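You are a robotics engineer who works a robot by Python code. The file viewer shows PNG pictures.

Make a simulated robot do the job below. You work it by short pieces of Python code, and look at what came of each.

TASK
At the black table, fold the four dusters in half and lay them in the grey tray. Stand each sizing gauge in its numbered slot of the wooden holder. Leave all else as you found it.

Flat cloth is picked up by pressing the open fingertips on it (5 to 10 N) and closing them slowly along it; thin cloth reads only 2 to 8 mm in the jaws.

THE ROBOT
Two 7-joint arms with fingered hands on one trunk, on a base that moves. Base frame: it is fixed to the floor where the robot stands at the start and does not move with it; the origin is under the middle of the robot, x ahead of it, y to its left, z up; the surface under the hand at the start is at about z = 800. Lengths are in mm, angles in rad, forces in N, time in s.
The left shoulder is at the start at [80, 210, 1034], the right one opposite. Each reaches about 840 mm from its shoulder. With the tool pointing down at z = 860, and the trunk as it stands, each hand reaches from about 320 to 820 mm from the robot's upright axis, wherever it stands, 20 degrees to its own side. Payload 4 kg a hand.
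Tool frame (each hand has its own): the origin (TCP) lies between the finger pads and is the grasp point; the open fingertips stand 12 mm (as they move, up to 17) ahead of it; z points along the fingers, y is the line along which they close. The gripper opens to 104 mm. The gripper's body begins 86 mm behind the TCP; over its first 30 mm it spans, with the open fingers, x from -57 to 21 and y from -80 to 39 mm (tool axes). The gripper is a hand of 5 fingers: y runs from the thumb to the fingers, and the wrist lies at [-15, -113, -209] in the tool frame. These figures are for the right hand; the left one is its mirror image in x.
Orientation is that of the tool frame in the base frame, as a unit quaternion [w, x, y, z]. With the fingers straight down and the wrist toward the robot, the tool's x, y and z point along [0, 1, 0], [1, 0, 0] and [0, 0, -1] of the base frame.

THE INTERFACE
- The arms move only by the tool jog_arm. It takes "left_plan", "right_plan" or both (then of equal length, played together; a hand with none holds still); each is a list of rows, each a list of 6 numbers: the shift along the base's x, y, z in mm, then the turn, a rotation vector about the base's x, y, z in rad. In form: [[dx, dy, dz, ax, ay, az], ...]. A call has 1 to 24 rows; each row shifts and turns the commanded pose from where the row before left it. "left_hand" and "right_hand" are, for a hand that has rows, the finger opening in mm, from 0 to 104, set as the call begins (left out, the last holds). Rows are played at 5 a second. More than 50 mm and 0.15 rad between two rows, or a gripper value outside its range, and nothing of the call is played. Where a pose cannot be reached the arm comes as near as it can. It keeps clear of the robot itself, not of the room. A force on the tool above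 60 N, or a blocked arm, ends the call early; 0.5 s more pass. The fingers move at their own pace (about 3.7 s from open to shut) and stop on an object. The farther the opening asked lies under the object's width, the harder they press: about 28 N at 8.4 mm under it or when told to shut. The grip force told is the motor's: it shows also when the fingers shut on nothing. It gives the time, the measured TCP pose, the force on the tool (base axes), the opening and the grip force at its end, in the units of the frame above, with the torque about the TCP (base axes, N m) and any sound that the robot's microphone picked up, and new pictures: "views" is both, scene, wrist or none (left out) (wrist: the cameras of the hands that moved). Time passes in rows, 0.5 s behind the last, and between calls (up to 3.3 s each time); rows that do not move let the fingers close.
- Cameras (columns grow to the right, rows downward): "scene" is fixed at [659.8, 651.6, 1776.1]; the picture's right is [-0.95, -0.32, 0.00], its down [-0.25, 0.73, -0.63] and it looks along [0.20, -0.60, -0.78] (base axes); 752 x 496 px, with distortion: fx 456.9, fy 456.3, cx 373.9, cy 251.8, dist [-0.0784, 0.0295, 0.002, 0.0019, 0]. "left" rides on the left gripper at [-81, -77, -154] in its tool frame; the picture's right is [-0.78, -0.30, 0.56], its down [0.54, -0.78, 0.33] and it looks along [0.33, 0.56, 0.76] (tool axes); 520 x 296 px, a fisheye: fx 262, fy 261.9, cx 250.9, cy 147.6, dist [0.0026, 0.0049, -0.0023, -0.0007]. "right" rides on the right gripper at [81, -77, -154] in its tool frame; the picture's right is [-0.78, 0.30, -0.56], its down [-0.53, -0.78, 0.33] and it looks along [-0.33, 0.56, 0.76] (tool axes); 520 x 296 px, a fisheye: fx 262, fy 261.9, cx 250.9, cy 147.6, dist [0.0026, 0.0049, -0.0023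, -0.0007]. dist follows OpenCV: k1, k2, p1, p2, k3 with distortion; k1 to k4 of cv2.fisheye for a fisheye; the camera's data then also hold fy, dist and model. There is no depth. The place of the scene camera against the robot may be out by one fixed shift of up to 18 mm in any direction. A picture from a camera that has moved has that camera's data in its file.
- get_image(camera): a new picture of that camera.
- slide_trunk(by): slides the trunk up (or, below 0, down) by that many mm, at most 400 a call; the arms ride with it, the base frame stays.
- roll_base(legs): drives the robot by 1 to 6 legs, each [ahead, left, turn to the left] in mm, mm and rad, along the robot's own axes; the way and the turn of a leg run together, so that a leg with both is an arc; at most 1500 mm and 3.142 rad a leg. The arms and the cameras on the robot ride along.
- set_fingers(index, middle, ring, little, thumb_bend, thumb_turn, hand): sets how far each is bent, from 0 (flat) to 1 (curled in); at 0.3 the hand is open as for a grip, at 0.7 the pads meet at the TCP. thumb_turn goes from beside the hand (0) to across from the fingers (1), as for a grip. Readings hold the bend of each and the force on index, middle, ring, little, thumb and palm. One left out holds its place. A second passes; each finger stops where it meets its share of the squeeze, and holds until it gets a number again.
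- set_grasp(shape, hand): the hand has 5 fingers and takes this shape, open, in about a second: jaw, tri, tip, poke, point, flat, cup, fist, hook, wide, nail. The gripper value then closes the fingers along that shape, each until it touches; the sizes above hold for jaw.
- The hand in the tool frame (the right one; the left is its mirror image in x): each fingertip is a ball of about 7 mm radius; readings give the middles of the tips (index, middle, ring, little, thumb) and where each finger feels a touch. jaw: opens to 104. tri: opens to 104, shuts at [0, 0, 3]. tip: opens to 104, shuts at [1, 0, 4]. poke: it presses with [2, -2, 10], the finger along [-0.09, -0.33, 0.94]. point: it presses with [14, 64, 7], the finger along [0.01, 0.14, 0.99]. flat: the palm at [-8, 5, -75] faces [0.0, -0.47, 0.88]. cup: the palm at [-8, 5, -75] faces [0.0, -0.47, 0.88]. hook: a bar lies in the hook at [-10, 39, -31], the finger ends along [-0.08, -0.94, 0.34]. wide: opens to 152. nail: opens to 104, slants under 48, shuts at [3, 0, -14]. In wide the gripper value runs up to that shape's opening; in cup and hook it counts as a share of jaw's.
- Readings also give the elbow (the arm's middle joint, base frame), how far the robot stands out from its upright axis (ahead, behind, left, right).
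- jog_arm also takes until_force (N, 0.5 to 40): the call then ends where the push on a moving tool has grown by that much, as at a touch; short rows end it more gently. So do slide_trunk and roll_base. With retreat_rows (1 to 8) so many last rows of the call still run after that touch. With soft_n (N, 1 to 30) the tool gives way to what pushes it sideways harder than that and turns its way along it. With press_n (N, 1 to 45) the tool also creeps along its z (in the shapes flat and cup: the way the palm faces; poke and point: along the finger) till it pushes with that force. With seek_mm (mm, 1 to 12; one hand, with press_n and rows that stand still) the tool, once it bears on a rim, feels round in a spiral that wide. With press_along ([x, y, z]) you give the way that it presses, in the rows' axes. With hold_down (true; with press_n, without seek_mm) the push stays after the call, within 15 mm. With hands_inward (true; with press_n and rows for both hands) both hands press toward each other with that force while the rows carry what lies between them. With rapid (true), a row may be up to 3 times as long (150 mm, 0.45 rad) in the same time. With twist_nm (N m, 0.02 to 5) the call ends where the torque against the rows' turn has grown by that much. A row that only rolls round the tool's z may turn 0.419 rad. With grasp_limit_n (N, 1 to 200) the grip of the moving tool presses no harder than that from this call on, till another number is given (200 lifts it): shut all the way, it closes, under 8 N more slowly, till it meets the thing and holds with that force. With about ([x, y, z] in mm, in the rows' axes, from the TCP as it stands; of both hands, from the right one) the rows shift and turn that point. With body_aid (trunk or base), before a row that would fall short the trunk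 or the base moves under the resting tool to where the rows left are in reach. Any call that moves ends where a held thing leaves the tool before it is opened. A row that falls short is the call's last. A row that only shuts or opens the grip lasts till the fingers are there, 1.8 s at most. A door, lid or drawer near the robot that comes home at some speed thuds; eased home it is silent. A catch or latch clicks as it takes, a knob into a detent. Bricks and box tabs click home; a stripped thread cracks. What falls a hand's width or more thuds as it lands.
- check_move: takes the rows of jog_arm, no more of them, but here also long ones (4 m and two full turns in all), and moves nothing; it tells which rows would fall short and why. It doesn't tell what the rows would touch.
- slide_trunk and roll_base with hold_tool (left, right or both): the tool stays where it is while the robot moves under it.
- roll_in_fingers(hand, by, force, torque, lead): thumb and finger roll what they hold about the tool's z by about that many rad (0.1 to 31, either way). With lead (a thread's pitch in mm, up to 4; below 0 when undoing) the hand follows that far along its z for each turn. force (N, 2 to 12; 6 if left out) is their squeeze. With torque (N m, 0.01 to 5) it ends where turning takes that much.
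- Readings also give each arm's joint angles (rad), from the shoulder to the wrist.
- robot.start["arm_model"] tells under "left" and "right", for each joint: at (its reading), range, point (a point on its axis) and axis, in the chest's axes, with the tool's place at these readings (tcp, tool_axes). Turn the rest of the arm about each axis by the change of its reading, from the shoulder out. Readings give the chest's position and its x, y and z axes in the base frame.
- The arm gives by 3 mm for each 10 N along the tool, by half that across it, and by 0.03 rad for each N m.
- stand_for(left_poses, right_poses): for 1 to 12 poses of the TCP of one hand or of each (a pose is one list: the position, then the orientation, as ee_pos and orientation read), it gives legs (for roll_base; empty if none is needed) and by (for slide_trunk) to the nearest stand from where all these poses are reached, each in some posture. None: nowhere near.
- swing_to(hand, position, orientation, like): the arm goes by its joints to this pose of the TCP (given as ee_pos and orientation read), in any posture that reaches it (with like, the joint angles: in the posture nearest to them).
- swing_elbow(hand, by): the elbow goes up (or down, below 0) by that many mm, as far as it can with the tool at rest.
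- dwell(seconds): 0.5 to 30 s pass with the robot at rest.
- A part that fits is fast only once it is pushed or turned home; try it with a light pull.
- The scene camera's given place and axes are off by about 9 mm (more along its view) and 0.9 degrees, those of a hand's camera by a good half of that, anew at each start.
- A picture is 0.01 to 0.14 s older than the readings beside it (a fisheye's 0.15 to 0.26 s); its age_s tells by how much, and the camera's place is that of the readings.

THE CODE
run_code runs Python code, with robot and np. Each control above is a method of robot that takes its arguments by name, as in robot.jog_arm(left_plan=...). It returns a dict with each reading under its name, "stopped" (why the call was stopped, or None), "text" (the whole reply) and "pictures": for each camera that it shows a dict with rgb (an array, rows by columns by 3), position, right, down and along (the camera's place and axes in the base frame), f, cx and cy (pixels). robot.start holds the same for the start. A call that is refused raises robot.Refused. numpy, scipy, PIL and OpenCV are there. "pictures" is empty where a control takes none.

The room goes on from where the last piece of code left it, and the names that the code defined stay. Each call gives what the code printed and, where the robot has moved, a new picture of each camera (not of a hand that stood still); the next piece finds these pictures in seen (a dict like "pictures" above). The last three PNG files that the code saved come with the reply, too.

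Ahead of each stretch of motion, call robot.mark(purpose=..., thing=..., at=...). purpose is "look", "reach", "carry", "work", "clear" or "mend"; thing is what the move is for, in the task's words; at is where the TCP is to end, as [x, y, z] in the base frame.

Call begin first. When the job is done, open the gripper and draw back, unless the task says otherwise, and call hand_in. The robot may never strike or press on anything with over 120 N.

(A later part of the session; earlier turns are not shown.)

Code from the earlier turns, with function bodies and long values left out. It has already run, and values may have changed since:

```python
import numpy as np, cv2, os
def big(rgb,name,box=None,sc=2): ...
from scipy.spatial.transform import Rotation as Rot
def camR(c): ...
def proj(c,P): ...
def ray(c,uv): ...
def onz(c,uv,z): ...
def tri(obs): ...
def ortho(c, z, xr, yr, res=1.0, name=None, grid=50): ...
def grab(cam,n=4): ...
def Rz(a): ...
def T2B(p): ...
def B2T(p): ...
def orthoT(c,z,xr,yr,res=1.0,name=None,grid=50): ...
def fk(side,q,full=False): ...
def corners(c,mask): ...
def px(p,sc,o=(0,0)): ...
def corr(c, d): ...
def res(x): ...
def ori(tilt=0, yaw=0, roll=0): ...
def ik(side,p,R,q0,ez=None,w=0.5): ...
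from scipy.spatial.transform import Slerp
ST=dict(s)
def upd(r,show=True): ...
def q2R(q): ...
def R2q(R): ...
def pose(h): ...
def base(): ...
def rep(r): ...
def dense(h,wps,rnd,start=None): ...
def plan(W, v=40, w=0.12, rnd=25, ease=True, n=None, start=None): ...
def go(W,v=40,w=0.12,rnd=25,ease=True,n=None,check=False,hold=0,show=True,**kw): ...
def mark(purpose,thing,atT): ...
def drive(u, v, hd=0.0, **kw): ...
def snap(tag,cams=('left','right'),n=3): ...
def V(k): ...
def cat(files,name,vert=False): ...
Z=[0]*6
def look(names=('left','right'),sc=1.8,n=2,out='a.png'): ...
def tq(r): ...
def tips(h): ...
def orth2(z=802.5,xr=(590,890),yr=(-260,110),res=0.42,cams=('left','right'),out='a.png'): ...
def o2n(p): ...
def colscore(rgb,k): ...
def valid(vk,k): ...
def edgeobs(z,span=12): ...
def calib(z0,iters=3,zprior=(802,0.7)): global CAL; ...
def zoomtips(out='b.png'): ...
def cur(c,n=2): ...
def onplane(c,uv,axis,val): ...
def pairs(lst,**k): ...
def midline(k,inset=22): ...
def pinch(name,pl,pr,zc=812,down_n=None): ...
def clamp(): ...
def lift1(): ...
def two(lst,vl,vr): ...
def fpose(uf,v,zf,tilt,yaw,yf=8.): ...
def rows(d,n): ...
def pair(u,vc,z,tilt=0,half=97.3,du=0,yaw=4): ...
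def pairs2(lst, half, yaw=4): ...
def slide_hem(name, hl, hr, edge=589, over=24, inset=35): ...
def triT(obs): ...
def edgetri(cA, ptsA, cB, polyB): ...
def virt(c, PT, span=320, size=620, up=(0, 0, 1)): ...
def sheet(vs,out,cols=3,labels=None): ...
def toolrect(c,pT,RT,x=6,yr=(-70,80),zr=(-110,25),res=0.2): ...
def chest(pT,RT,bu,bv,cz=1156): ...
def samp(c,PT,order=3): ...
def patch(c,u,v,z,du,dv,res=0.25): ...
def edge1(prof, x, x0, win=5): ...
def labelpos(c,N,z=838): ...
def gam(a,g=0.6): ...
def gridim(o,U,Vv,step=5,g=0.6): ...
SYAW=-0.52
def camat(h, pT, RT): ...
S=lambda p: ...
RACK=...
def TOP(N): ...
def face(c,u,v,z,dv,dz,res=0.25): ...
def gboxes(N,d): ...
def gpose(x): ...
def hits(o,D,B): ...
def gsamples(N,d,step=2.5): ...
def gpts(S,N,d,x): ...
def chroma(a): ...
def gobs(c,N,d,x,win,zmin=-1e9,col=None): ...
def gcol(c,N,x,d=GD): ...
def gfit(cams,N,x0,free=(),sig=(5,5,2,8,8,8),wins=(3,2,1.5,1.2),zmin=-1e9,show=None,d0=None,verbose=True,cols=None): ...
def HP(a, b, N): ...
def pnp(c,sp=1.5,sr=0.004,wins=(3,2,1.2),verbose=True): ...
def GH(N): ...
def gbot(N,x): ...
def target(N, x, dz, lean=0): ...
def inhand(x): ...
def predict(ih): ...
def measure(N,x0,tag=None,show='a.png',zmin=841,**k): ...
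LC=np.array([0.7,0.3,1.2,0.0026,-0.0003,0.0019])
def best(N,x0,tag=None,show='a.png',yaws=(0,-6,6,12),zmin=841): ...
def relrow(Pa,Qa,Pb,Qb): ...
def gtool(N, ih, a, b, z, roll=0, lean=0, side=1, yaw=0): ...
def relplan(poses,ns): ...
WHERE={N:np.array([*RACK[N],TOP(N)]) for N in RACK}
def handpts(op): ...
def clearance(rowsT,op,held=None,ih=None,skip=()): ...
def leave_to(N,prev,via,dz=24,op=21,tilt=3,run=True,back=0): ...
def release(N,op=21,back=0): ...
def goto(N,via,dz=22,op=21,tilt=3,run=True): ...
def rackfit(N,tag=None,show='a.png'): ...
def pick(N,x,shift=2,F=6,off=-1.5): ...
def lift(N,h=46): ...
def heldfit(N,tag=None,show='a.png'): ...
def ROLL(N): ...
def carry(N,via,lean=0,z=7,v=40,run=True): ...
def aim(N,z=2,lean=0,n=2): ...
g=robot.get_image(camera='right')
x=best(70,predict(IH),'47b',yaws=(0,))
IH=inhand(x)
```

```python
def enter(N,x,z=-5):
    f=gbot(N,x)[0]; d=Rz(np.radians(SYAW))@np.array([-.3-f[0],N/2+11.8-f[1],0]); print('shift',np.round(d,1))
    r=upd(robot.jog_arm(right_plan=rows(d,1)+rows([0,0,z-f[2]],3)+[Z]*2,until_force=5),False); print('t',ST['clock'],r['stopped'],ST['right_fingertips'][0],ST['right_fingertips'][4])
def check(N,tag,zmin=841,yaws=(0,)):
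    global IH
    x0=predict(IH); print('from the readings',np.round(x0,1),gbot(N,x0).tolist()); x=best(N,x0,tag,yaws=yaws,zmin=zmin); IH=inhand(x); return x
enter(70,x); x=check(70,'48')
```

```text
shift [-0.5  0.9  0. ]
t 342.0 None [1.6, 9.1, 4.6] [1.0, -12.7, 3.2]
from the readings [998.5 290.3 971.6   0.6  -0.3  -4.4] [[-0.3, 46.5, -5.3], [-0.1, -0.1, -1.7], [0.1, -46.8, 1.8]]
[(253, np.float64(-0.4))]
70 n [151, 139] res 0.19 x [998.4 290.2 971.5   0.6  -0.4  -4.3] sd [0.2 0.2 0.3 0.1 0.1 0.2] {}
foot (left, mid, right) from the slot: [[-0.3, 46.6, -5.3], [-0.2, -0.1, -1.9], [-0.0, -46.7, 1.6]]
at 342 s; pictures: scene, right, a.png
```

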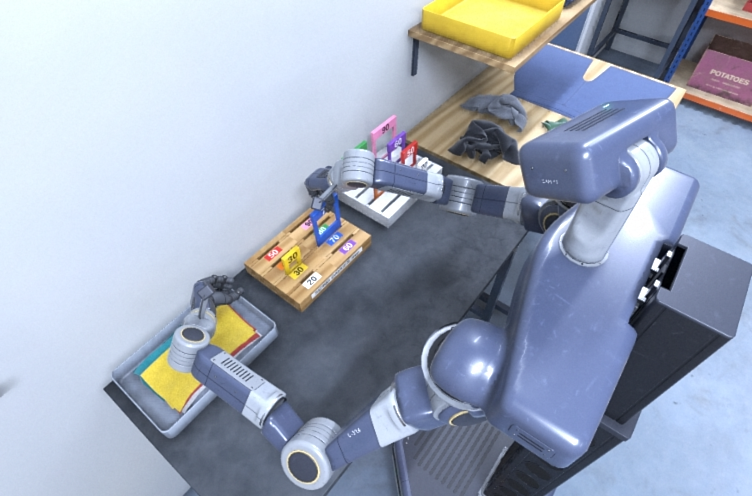

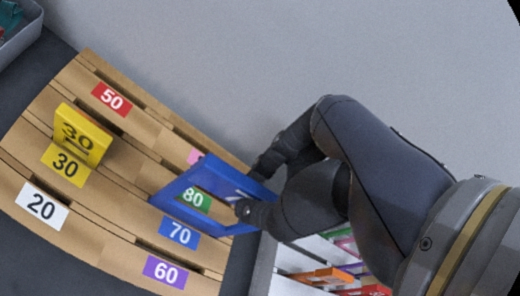

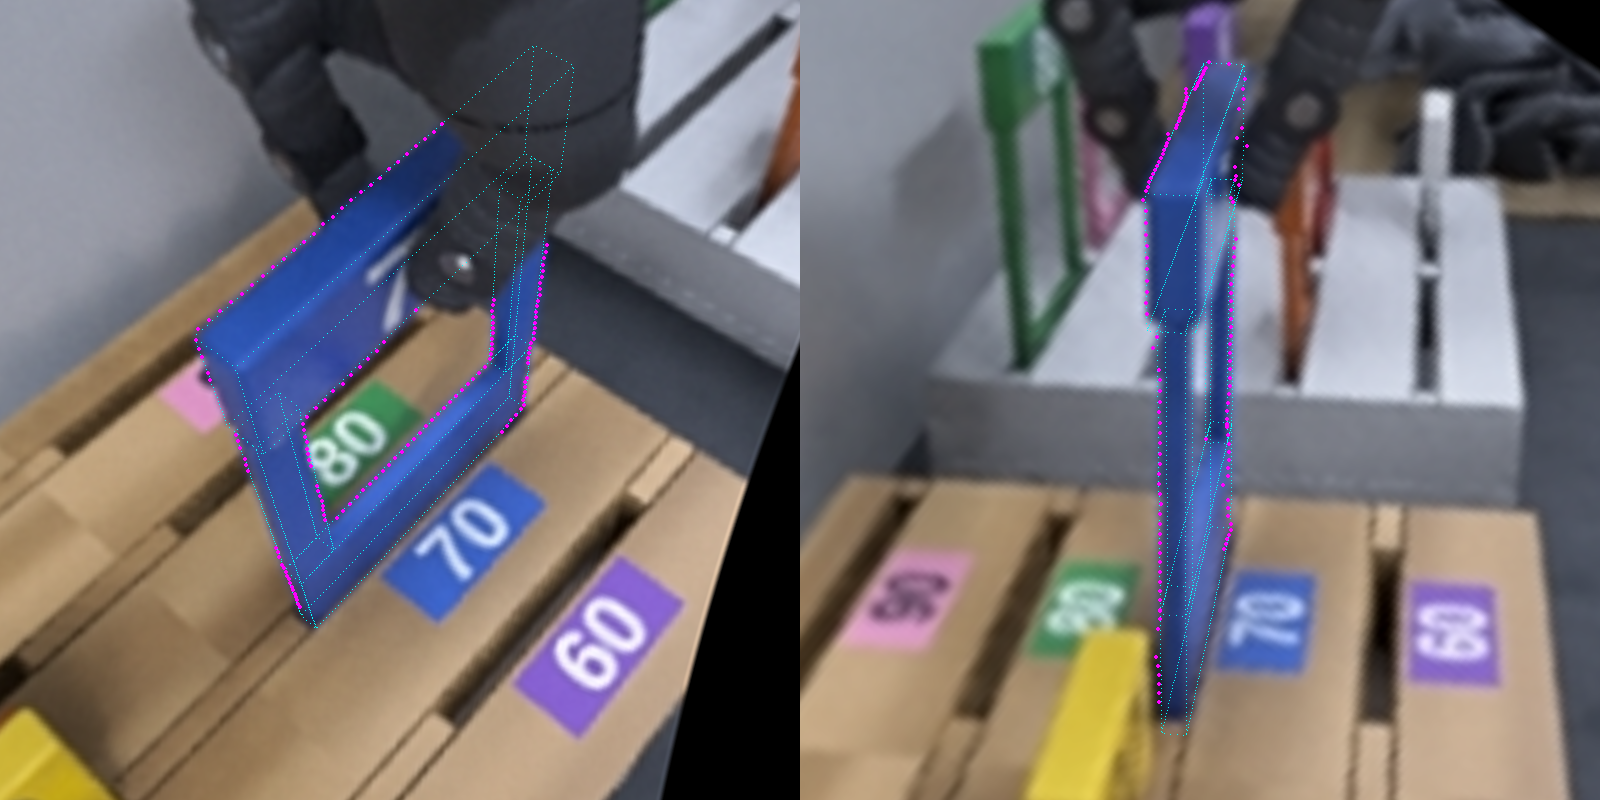

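```python
def seat(N,lean=0.5,l2=None):
    l2=lean if l2 is None else l2; b=N/2+11.8
    P=[gtool(N,IH,-.3,b,-11,ROLL(N)*.75,lean),gtool(N,IH,-.3+.2*(l2>1),b,-22,0,(lean+l2)/2),gtool(N,IH,-.3+.5*(l2>1),b,-28,0,l2),gtool(N,IH,-.3+.8*(l2>1),b,-36,0,l2)]
    mark('carry','sizing gauge %d'%N,P[-1][0]+[0,0,5])
    r=upd(robot.jog_arm(right_plan=relplan(P,[2,3,2,4]),until_force=5)); 
    r=upd(robot.dwell(seconds=0.5),False)
seat(70); x=check(70,'49',843)
```

```text
t 344.9 stopped: stopped in row 11 (right hand): the force on the tool changed by as much as was asked; the commanded pose now lies on the row's line, as far along as the tool got base [381.734 353.159   0.006]
  left [1025.1  580.6  915.1] rot [-55.1   0.    0.1] F [-5.   0.9  2.2] gap 22.8 grip 0.0 ff [0.1, 0.1, 0.0, 0.0, 0.1, 0.1] q [ 0.79  0.94 -0.86  1.01  1.6  -1.08  0.06] elb [614. 744. 969.]
  right [998.9 283.2 935. ] rot [-2.8 -4.2 -2.4] F [ 0.  -1.5  2.3] gap 6.3 grip 6.0 ff [6.0, 0.0, 0.0, 0.1, 5.8, 0.0] q [ 0.21  1.01 -0.87  1.43  0.27 -1.57  0.72] elb [703.  80. 986.]
from the readings [998.1 280.5 941.7   0.4  -0.5  -0.2] [[-0.8, 46.6, -32.1], [-0.8, -0.2, -32.0], [-0.8, -47.0, -31.8]]
[(194, np.float64(-0.4))]
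70 n [115, 107] res 0.15 x [998.8 280.5 942.3   0.5  -0.5   0. ] sd [0.3 0.2 0.4 0.3 0.2 0.2] {}
foot (left, mid, right) from the slot: [[0.1, 47.0, -31.4], [0.1, 0.2, -31.4], [0.1, -46.6, -31.4]]
at 345 s; pictures: scene, right, a.png
```

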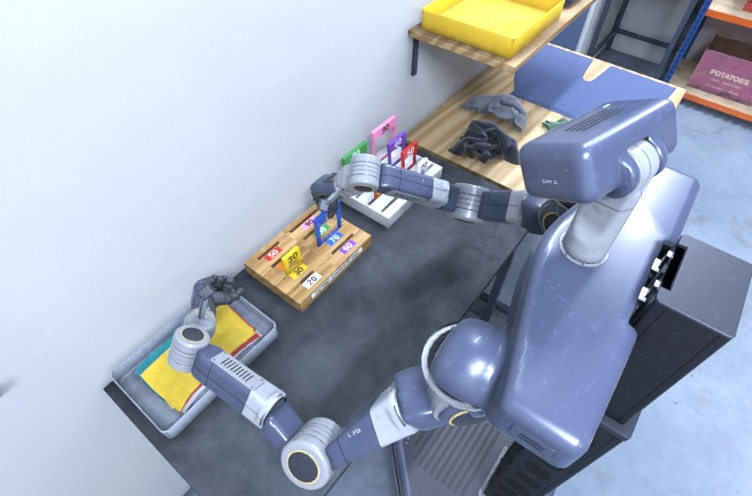

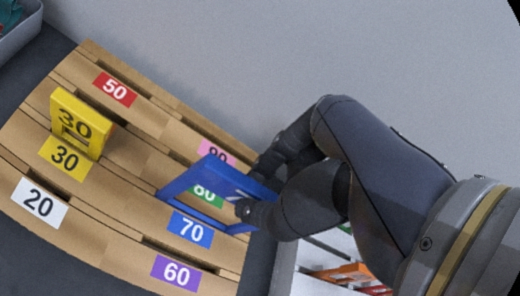

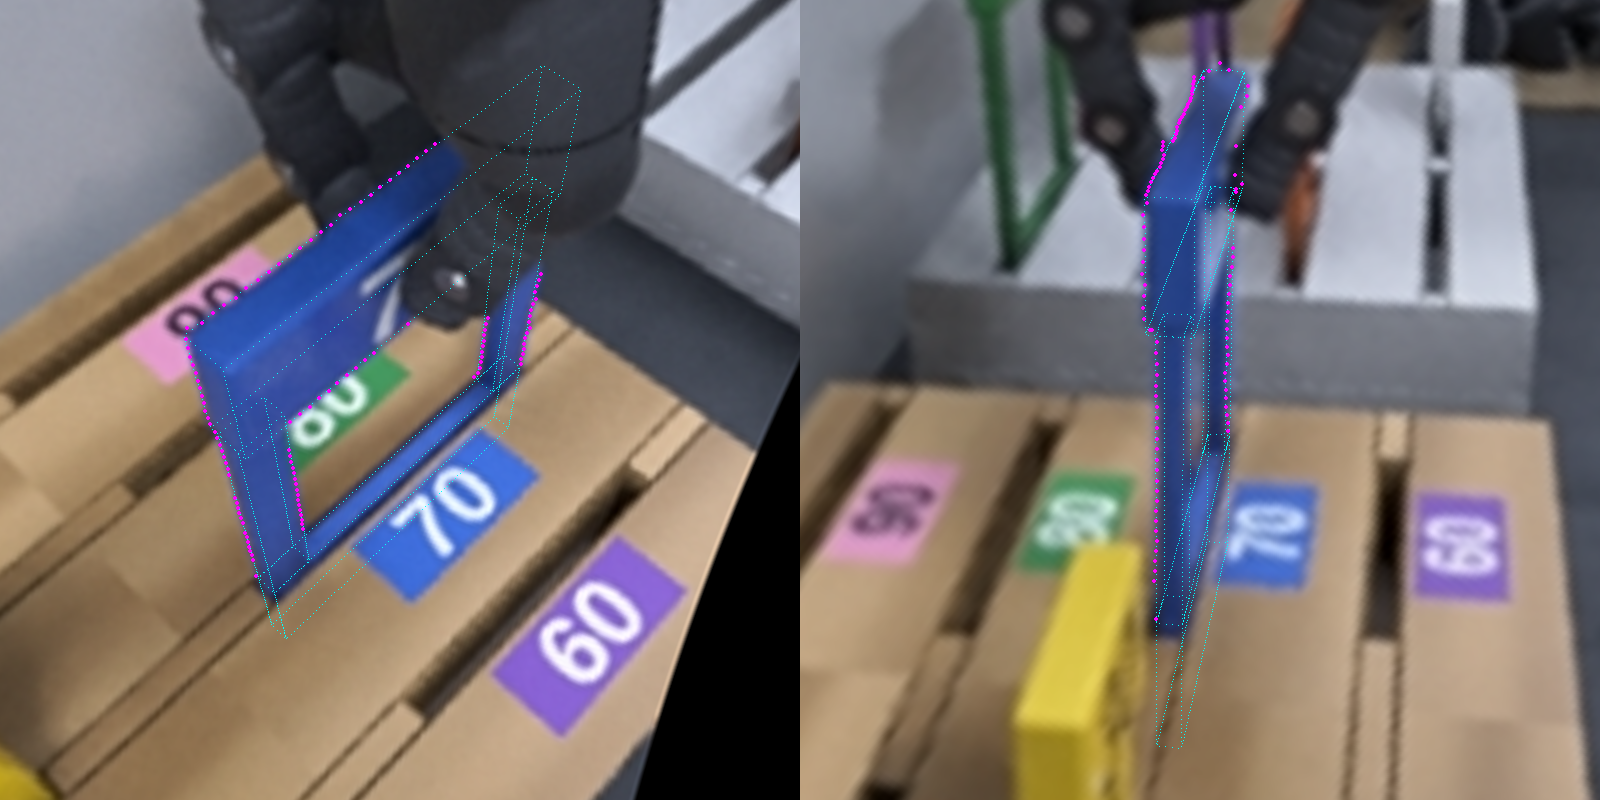

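```python
WHERE[70]=x[:3].copy()
RACK.update({80:(1087.5,62.4),40:(992.5,63),90:(1085.5,-77.5),60:(1038.5,-77.2),50:(991,-77),20:(943,-76.7)})
for N in(80,40,90,60,50,20): WHERE[N]=np.array([*RACK[N],TOP(N)])
def goto(N,via,dz=22,op=21,tilt=3,du=0,run=True):
    Rg=ori(tilt,-0.8); tgt=np.array([RACK[N][0]+du,RACK[N][1],TOP(N)+dz])
    pl=plan({'right':[(p,Rg) for p in via]+[(tgt,Rg)]},44,0.12,25)['right']+[Z]; cl_=clearance(pl,op)
    print(len(pl),'rows; clear',cl_)
    if run and min([a for a,b in cl_.values()]+[99])>2:
        mark('reach','sizing gauge %d'%N,tgt); return upd(robot.jog_arm(right_plan=pl))
release(70)
r=goto(80,[[1020,220,982],[1070,110,982]],tilt=6,du=-2)
x=rackfit(80,'50'); look(out='b.png')
```

```text
t 347.7 stopped: None base [381.734 353.159   0.008]
  left [1025.2  580.7  915.1] rot [-55.1   0.    0.1] F [-5.1  1.1  1.8] gap 22.8 grip 0.0 ff [0.0, 0.0, 0.1, 0.0, 0.0, 0.1] q [ 0.79  0.94 -0.86  1.01  1.6  -1.08  0.06] elb [614. 744. 969.]
  right [998.6 282.9 966.4] rot [-2.8 -4.  -2.3] F [ 0.5 -1.7  1.7] gap 19.8 grip 0.0 ff [0.0, 0.1, 0.0, 0.0, 0.1, 0.1] q [ 0.19  1.07 -0.83  1.44  0.3  -1.63  0.7 ] elb [ 715.   83. 1001.]
9 rows; clear {70: (17.0, 0), 80: (14.5, 7), 'wall': (8.7, 7)}
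t 350.5 stopped: None base [381.734 353.159   0.006]
  left [1025.2  580.1  915.3] rot [-55.1   0.    0.1] F [-5.1  0.8  2.1] gap 22.8 grip 0.0 ff [0.1, 0.1, 0.1, 0.0, 0.0, 0.0] q [ 0.79  0.94 -0.86  1.01  1.6  -1.08  0.06] elb [614. 744. 968.]
  right [1085.    62.6  975.3] rot [ 0.4 -6.  -1.1] F [ 0.9 -3.6  0.7] gap 19.8 grip 0.1 ff [0.0, 0.0, 0.0, 0.1, 0.0, 0.1] q [ 0.52  1.16 -0.65  1.09  0.58 -1.3   0.14] elb [ 691.    1. 1021.]
80 n [162] res 0.12 x [1087.9   62.   952.9   -3.7   -0.2    0.4] sd [0.6 0.2 0.9 0.5 0.2 0.3] {}
at 350 s; pictures: scene, right, a.png, b.png
```

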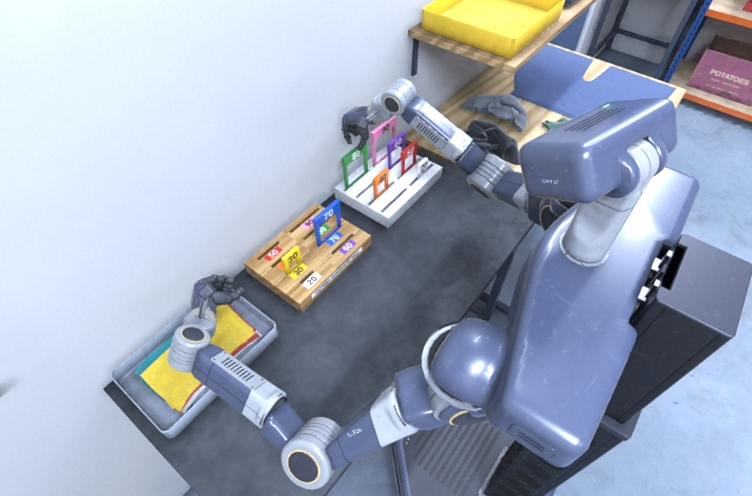

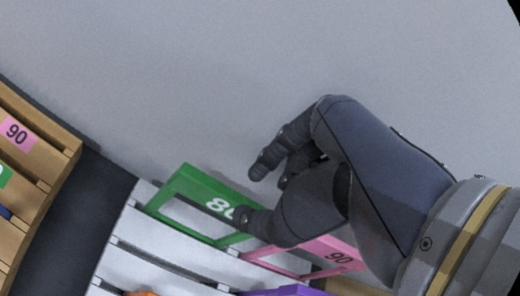

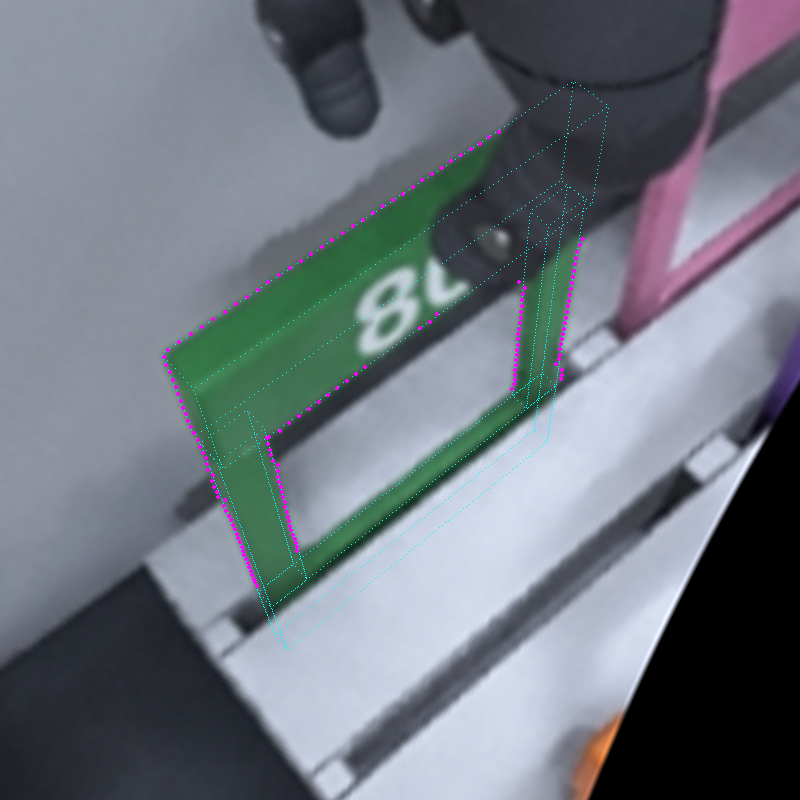

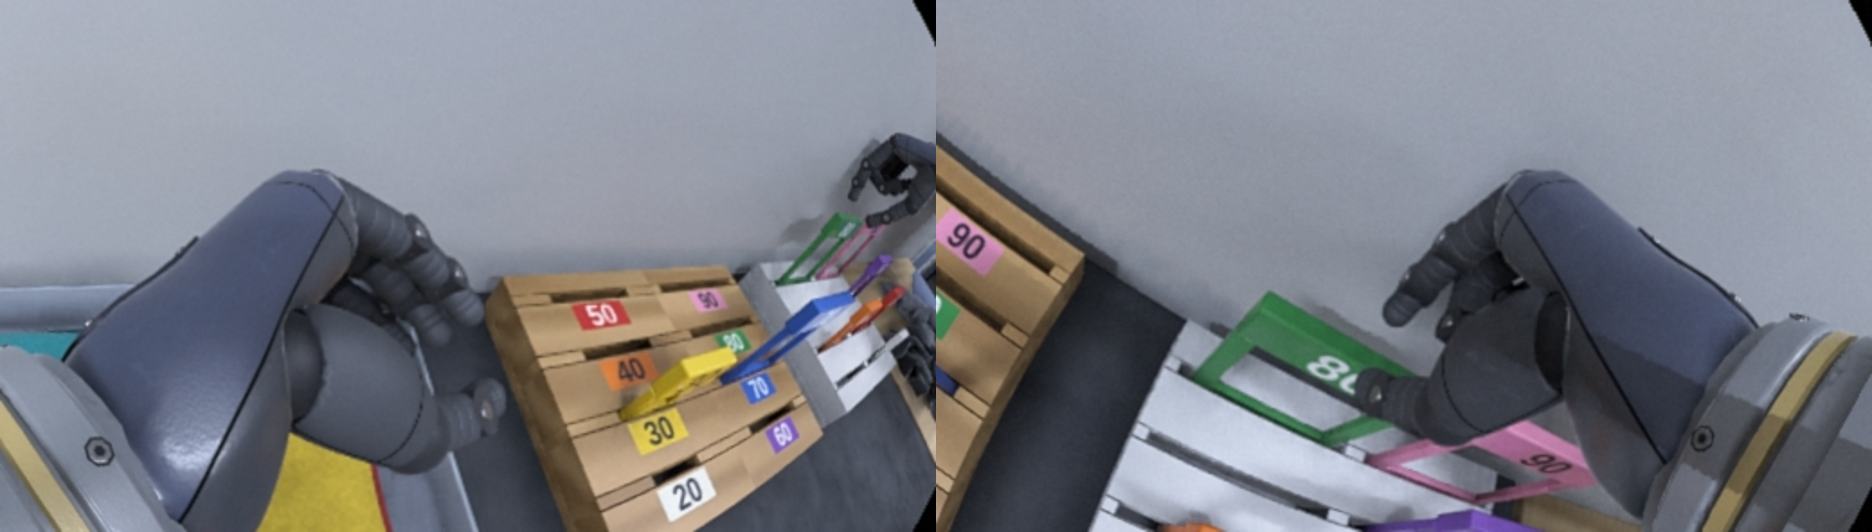

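```python
def held(): return min(ST['right_finger forces'][0],ST['right_finger forces'][4])>4
r=pick(80,x,shift=5,off=-2.5)
if r and held():
    lift(80); x=heldfit(80,'51'); IH=inhand(x); print(np.round(IH[0],1))
```

```text
clear {'wall': (9.3, 5)}
t 353.4 stopped: None base [381.734 353.159   0.006]
  left [1025.3  580.2  915.3] rot [-55.1   0.    0.1] F [-5.1  0.9  1.8] gap 22.8 grip 0.1 ff [0.1, 0.0, 0.1, 0.0, 0.0, 0.1] q [ 0.79  0.94 -0.86  1.01  1.6  -1.08  0.06] elb [614. 744. 968.]
  right [1080.9   62.2  943.2] rot [ 0.5 -5.9 -1.1] F [-1.7 -3.2  2.4] gap 6.3 grip 6.7 ff [6.1, 0.0, 0.0, 0.1, 6.1, 0.0] q [ 0.54  1.09 -0.66  1.11  0.55 -1.25  0.14] elb [ 680.    4. 1002.]
[1.4, 10.3, 3.1] [0.4, -11.6, 3.2]
t 355.0 stopped: None base [381.734 353.159   0.008]
  left [1025.2  580.1  915.2] rot [-55.1   0.    0.1] F [-5.1  1.   1.9] gap 22.8 grip 0.0 ff [0.0, 0.1, 0.0, 0.0, 0.1, 0.0] q [ 0.79  0.94 -0.86  1.01  1.6  -1.08  0.06] elb [614. 744. 968.]
  right [1080.8   62.8  989.5] rot [ 0.5 -5.9 -1.1] F [ 0.  -1.3 -0.2] gap 5.4 grip 6.5 ff [6.2, 0.0, 0.1, 0.1, 6.2, 0.0] q [ 0.52  1.18 -0.63  1.11  0.57 -1.34  0.14] elb [ 693.    1. 1025.]
[1.4, 10.3, 3.1] [0.4, -11.6, 3.2]
80 n [247] res 0.13 x [1080.9   62.3  999.8    0.2    1.8    0.4] sd [0.4 0.2 0.6 0.1 0.2 0.1] {}
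[ -0.4   1.2 -10.3]
at 355 s; pictures: scene, right, a.png
```

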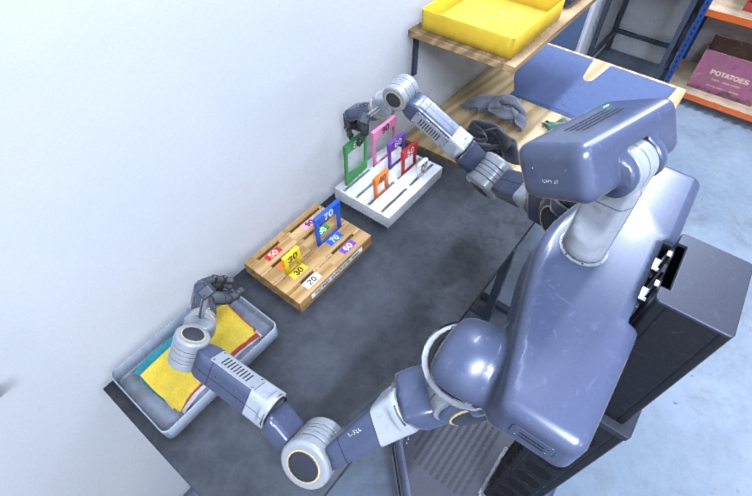

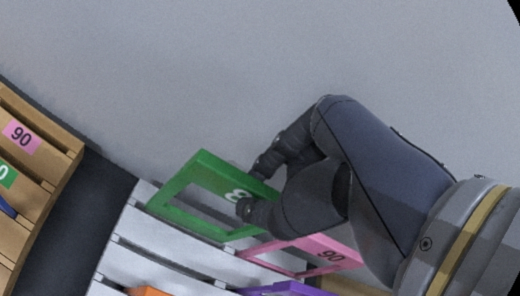

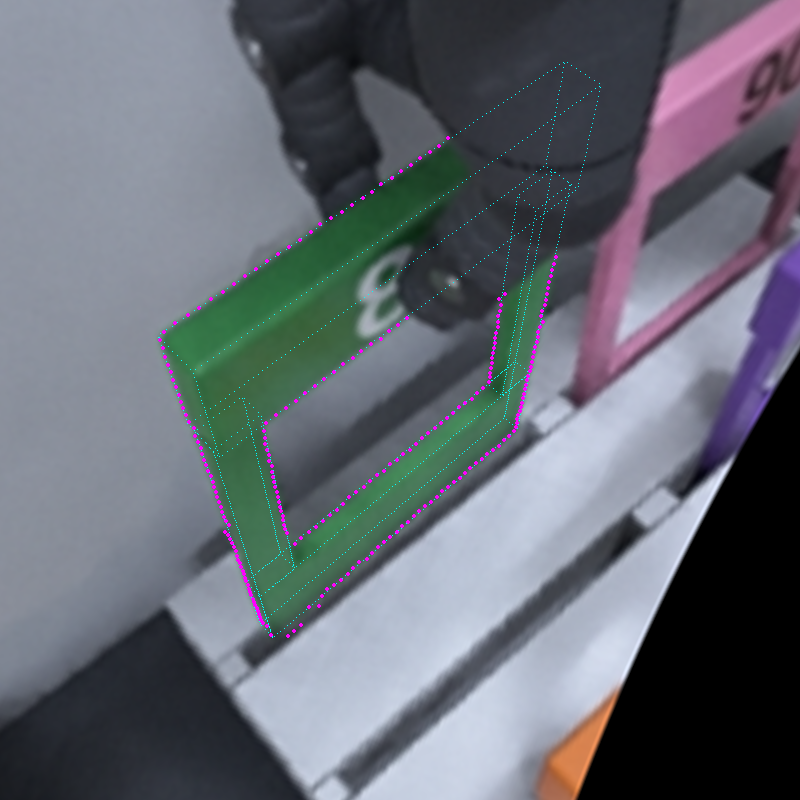

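```python
def carry(N,via,lean=0,z=6,v=40,run=True):
    P,Q=gtool(N,IH,-.3,N/2+11.5,z,ROLL(N),lean); Q0=pose('right')[1]
    sl=Slerp([0,1],Rot.from_matrix([Q0,Q])); n=len(via)
    pl=plan({'right':[(p,sl(min(1,(i+.3)/max(n-.5,1))).as_matrix()) for i,p in enumerate(via)]+[(P,Q)]},v,0.12,25)['right']+[Z]*2
    cl_=clearance(pl,10,N,IH); print(len(pl),'rows to',np.round(P),'; clear',cl_)
    if run and min([a for k,(a,b) in cl_.items() if k!='holder']+[99])>3:
        mark('carry','sizing gauge %d'%N,P); return upd(robot.jog_arm(right_plan=pl))
def aim(N,z=2,lean=0,n=2):
    r=upd(robot.jog_arm(right_plan=relplan([gtool(N,IH,-.3,N/2+11.7,z,ROLL(N),lean)],[n])+[Z]*2),False); print('t',ST['clock'],r['stopped'],ST['right_fingertips'][0],ST['right_fingertips'][4])
if carry(80,[[1076,125,998],[1049,235,997]]): x=check(80,'52',yaws=(0,-3,3))
```

```text
10 rows to [1047.  290.  983.] ; clear {'wall': (17.3, 0), 'rack': (11.4, 0), 'holder': (2.0, 9)}
t 357.6 stopped: None base [381.734 353.159   0.008]
  left [1025.3  580.8  915.1] rot [-55.1   0.    0.1] F [-4.9  0.4  1.8] gap 22.8 grip 0.2 ff [0.0, 0.0, 0.0, 0.0, 0.1, 0.0] q [ 0.79  0.94 -0.86  1.01  1.6  -1.08  0.06] elb [613. 743. 969.]
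  right [1046.8  289.2  983.5] rot [-4.4 -5.6 -3.1] F [ 0.5 -2.  -0.3] gap 4.8 grip 5.4 ff [6.3, 0.0, 0.0, 0.0, 6.2, 0.0] q [ 0.11  1.19 -0.82  1.21  0.3  -1.54  0.67] elb [ 735.  101. 1033.]
from the readings [1047.   289.5  993.9   -0.2   -0.5   -4.3] [[-0.4, 50.4, 6.7], [-0.4, -1.3, 10.6], [-0.3, -52.9, 14.4]]
[(428, np.float64(-3.0)), (427, np.float64(-3.0)), (427, np.float64(-3.0))]
80 n [189, 277] res 0.22 x [1047.   289.3  993.    -0.3   -3.    -2.8] sd [0.2 0.2 0.2 0.1 0.1 0.1] {}
foot (left, mid, right) from the slot: [[1.4, 53.9, 7.0], [-0.9, 2.2, 9.5], [-3.2, -49.4, 12.1]]
at 358 s; pictures: scene, right, a.png
```

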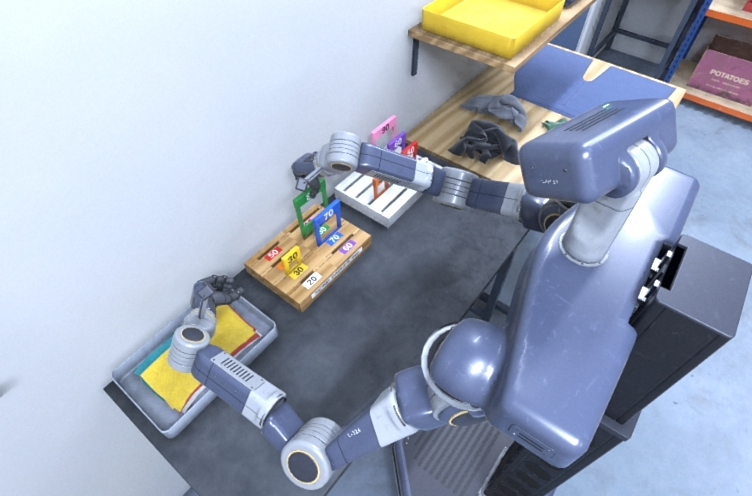

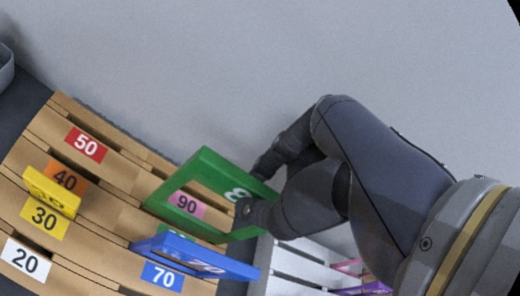

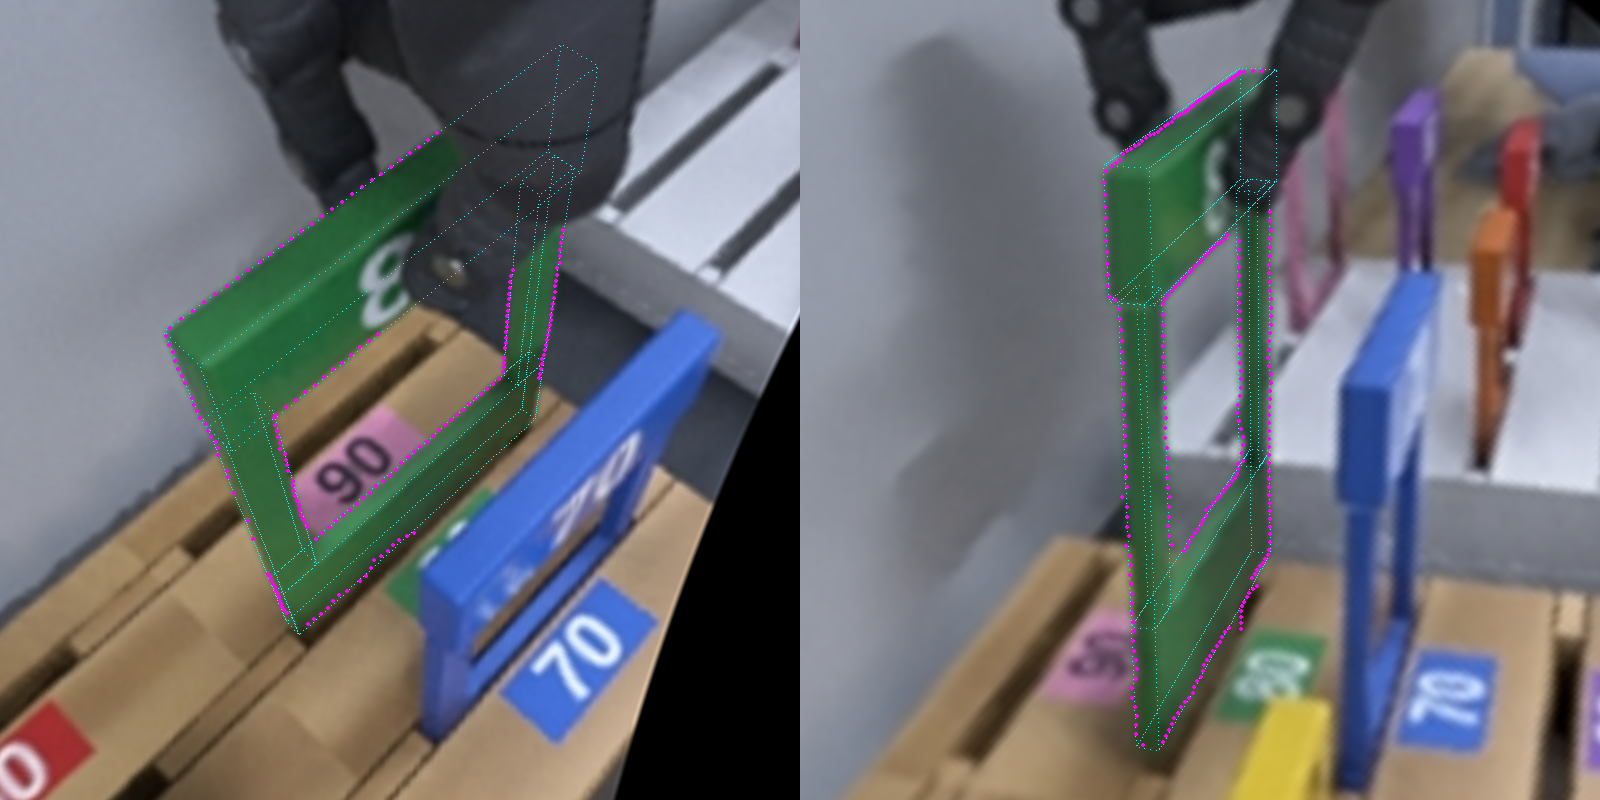

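```python
aim(80); x=check(80,'53')
```

```text
t 358.8 None [1.9, 9.4, 5.1] [0.6, -12.0, 2.8]
from the readings [1046.4  290.2  988.3    0.1   -0.3   -4.1] [[-0.5, 51.5, 1.3], [-0.3, -0.1, 5.0], [-0.1, -51.8, 8.7]]
[(420, np.float64(-0.4))]
80 n [195, 259] res 0.19 x [1047.3  289.3  988.2   -0.    -0.4   -4.1] sd [0.2 0.2 0.2 0.1 0.1 0.1] {}
foot (left, mid, right) from the slot: [[0.2, 50.6, 1.2], [0.3, -1.0, 4.9], [0.4, -52.7, 8.6]]
at 359 s; pictures: scene, right, a.png
```

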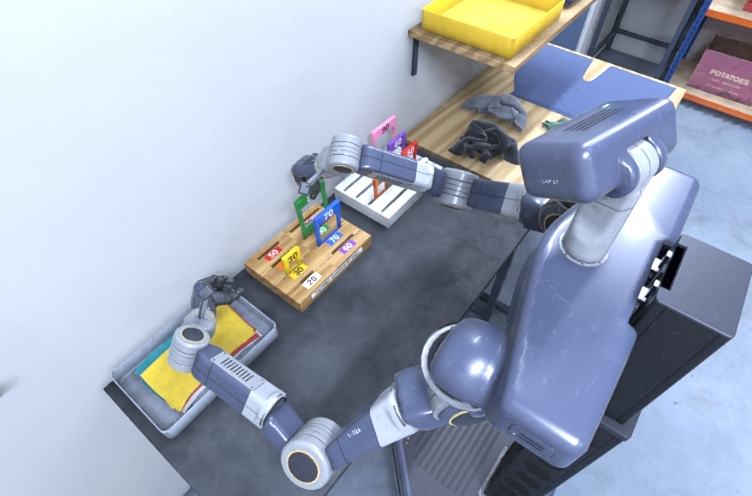

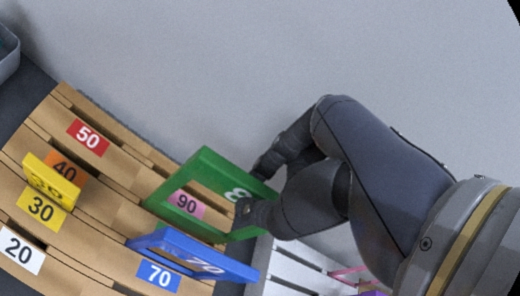

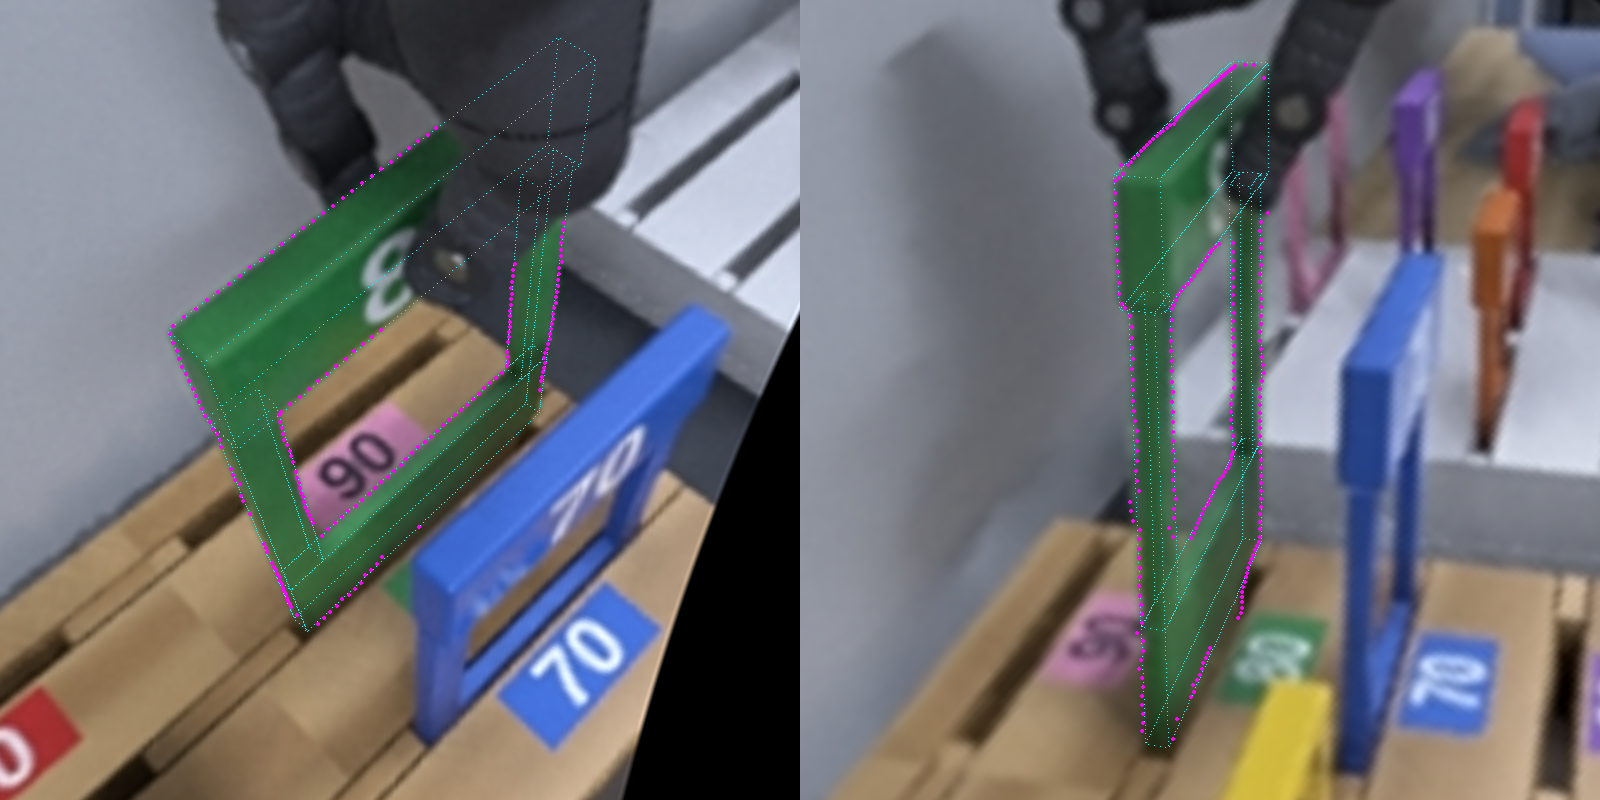

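```python
def insert(N,x,l2=0.5):
    b=N/2+11.8; l1=x[3]; ro=x[5]; yw=x[4]-SYAW; z0=gbot(N,x)[0][2]
    P=[gtool(N,IH,-.3,b,z0,ro,l1,1,yw),gtool(N,IH,-.3,b,-5,ro,l1,1,yw*.7),gtool(N,IH,-.3,b,-11,ro*.75,l1),gtool(N,IH,-.3+.2*(l2>1),b,-22,0,(l1+l2)/2),gtool(N,IH,-.3+.5*(l2>1),b,-28,0,l2),gtool(N,IH,-.3+.8*(l2>1),b,-36,0,l2)]
    pl=relplan(P,[1,3,2,3,2,4]); print('clear',{k:v for k,v in clearance(pl,10).items()})
    mark('carry','sizing gauge %d'%N,P[-1][0]+[0,0,5])
    r=upd(robot.jog_arm(right_plan=pl,until_force=5)); r=upd(robot.dwell(seconds=0.5),False)
insert(80,x); x=check(80,'54',843)
```

```text
clear {70: (9.8, 14)}
t 362.5 stopped: stopped in row 15 (right hand): the force on the tool changed by as much as was asked; the commanded pose now lies on the row's line, as far along as the tool got base [381.734 353.159   0.006]
  left [1025.2  580.7  915.1] rot [-55.1   0.    0.1] F [-4.9  0.1  2.1] gap 22.8 grip 0.0 ff [0.1, 0.1, 0.1, 0.0, 0.1, 0.0] q [ 0.79  0.94 -0.86  1.01  1.6  -1.08  0.06] elb [614. 744. 969.]
  right [1044.9  281.6  943.1] rot [-1.3 -6.6 -0.6] F [-1.  -2.2  1.6] gap 5.4 grip 6.3 ff [6.4, 0.0, 0.0, 0.0, 6.3, 0.0] q [ 0.18  1.07 -0.83  1.27  0.29 -1.42  0.65] elb [714.  86. 999.]
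from the readings [1045.8  280.3  952.5    0.6   -0.5    0.1] [[0.3, 52.4, -31.1], [0.3, 0.6, -31.2], [0.3, -51.2, -31.3]]
[(300, np.float64(0.0))]
80 n [133, 180] res 0.13 x [1045.2  279.5  952.7    0.7    0.     0.2] sd [0.3 0.2 0.4 0.2 0.1 0.2] {}
foot (left, mid, right) from the slot: [[-0.5, 51.9, -30.8], [0.0, 0.1, -31.0], [0.5, -51.7, -31.2]]
at 363 s; pictures: scene, right, a.png
```

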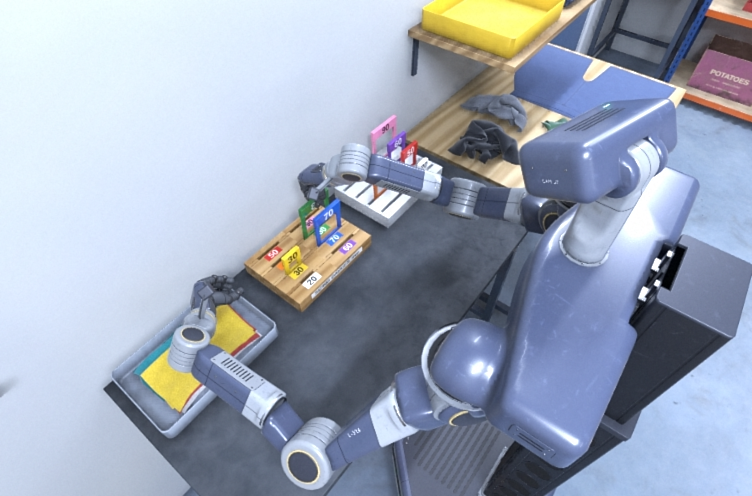

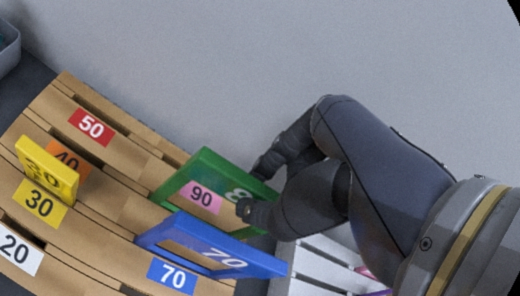

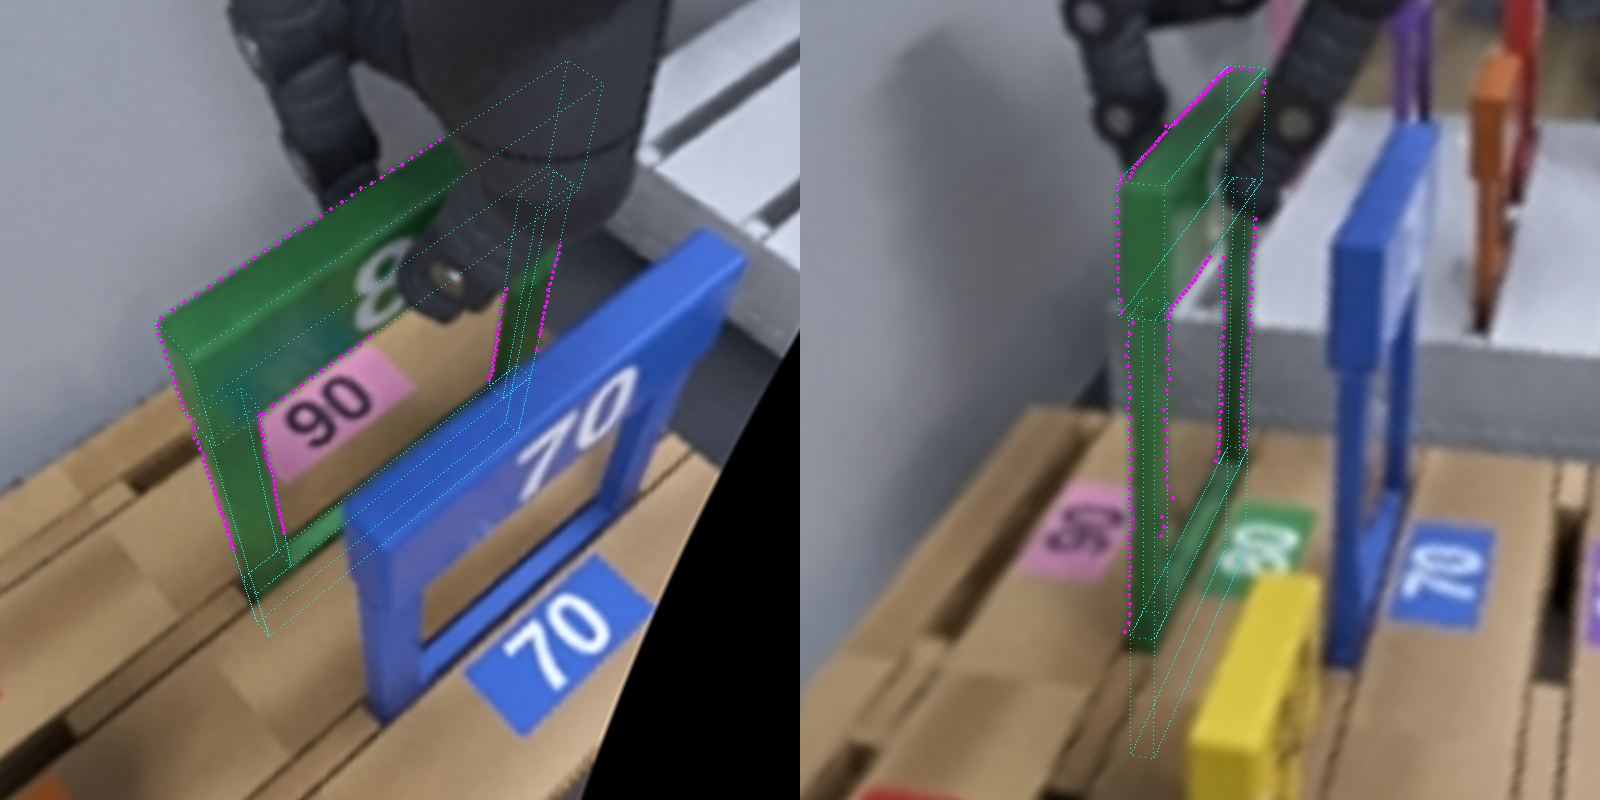

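```python
WHERE[80]=x[:3].copy()
release(80)
r=goto(90,[[1052,210,992],[1076,-10,995]],tilt=7,du=-2.5)
x=rackfit(90,'55'); look(out='b.png')
```

```text
t 365.2 stopped: None base [381.734 353.159   0.008]
  left [1025.2  580.8  915.1] rot [-55.1   0.    0.1] F [-5.  -0.   1.9] gap 22.8 grip 0.0 ff [0.1, 0.0, 0.1, 0.1, 0.0, 0.0] q [ 0.79  0.94 -0.86  1.01  1.6  -1.08  0.06] elb [613. 743. 969.]
  right [1044.5  281.4  974.7] rot [-1.3 -6.6 -0.6] F [-1.1 -1.6 -0.1] gap 22.5 grip 0.1 ff [0.0, 0.1, 0.1, 0.0, 0.0, 0.0] q [ 0.17  1.13 -0.79  1.28  0.32 -1.48  0.63] elb [ 723.   89. 1015.]
12 rows; clear {80: (15.2, 0), 'wall': (11.8, 11), 90: (14.6, 10)}
t 368.5 stopped: None base [381.734 353.159   0.006]
  left [1025.2  579.8  915.4] rot [-55.1   0.    0.1] F [-4.4  0.1  1.5] gap 22.8 grip 0.0 ff [0.1, 0.0, 0.0, 0.1, 0.0, 0.1] q [ 0.79  0.94 -0.86  1.01  1.6  -1.08  0.06] elb [614. 744. 969.]
  right [1082.3  -77.2  983.9] rot [-0.1 -6.8 -0.6] F [ 0.5 -2.4  2.2] gap 22.5 grip 0.0 ff [0.1, 0.0, 0.0, 0.1, 0.0, 0.0] q [ 0.68  1.25 -0.55  0.83  0.73 -1.22 -0.22] elb [ 676.  -37. 1047.]
90 n [187] res 0.14 x [1087.2  -77.   962.6   -2.7   -0.6   -0.3] sd [0.5 0.2 0.8 0.4 0.2 0.3] {}
at 369 s; pictures: scene, right, a.png, b.png
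```

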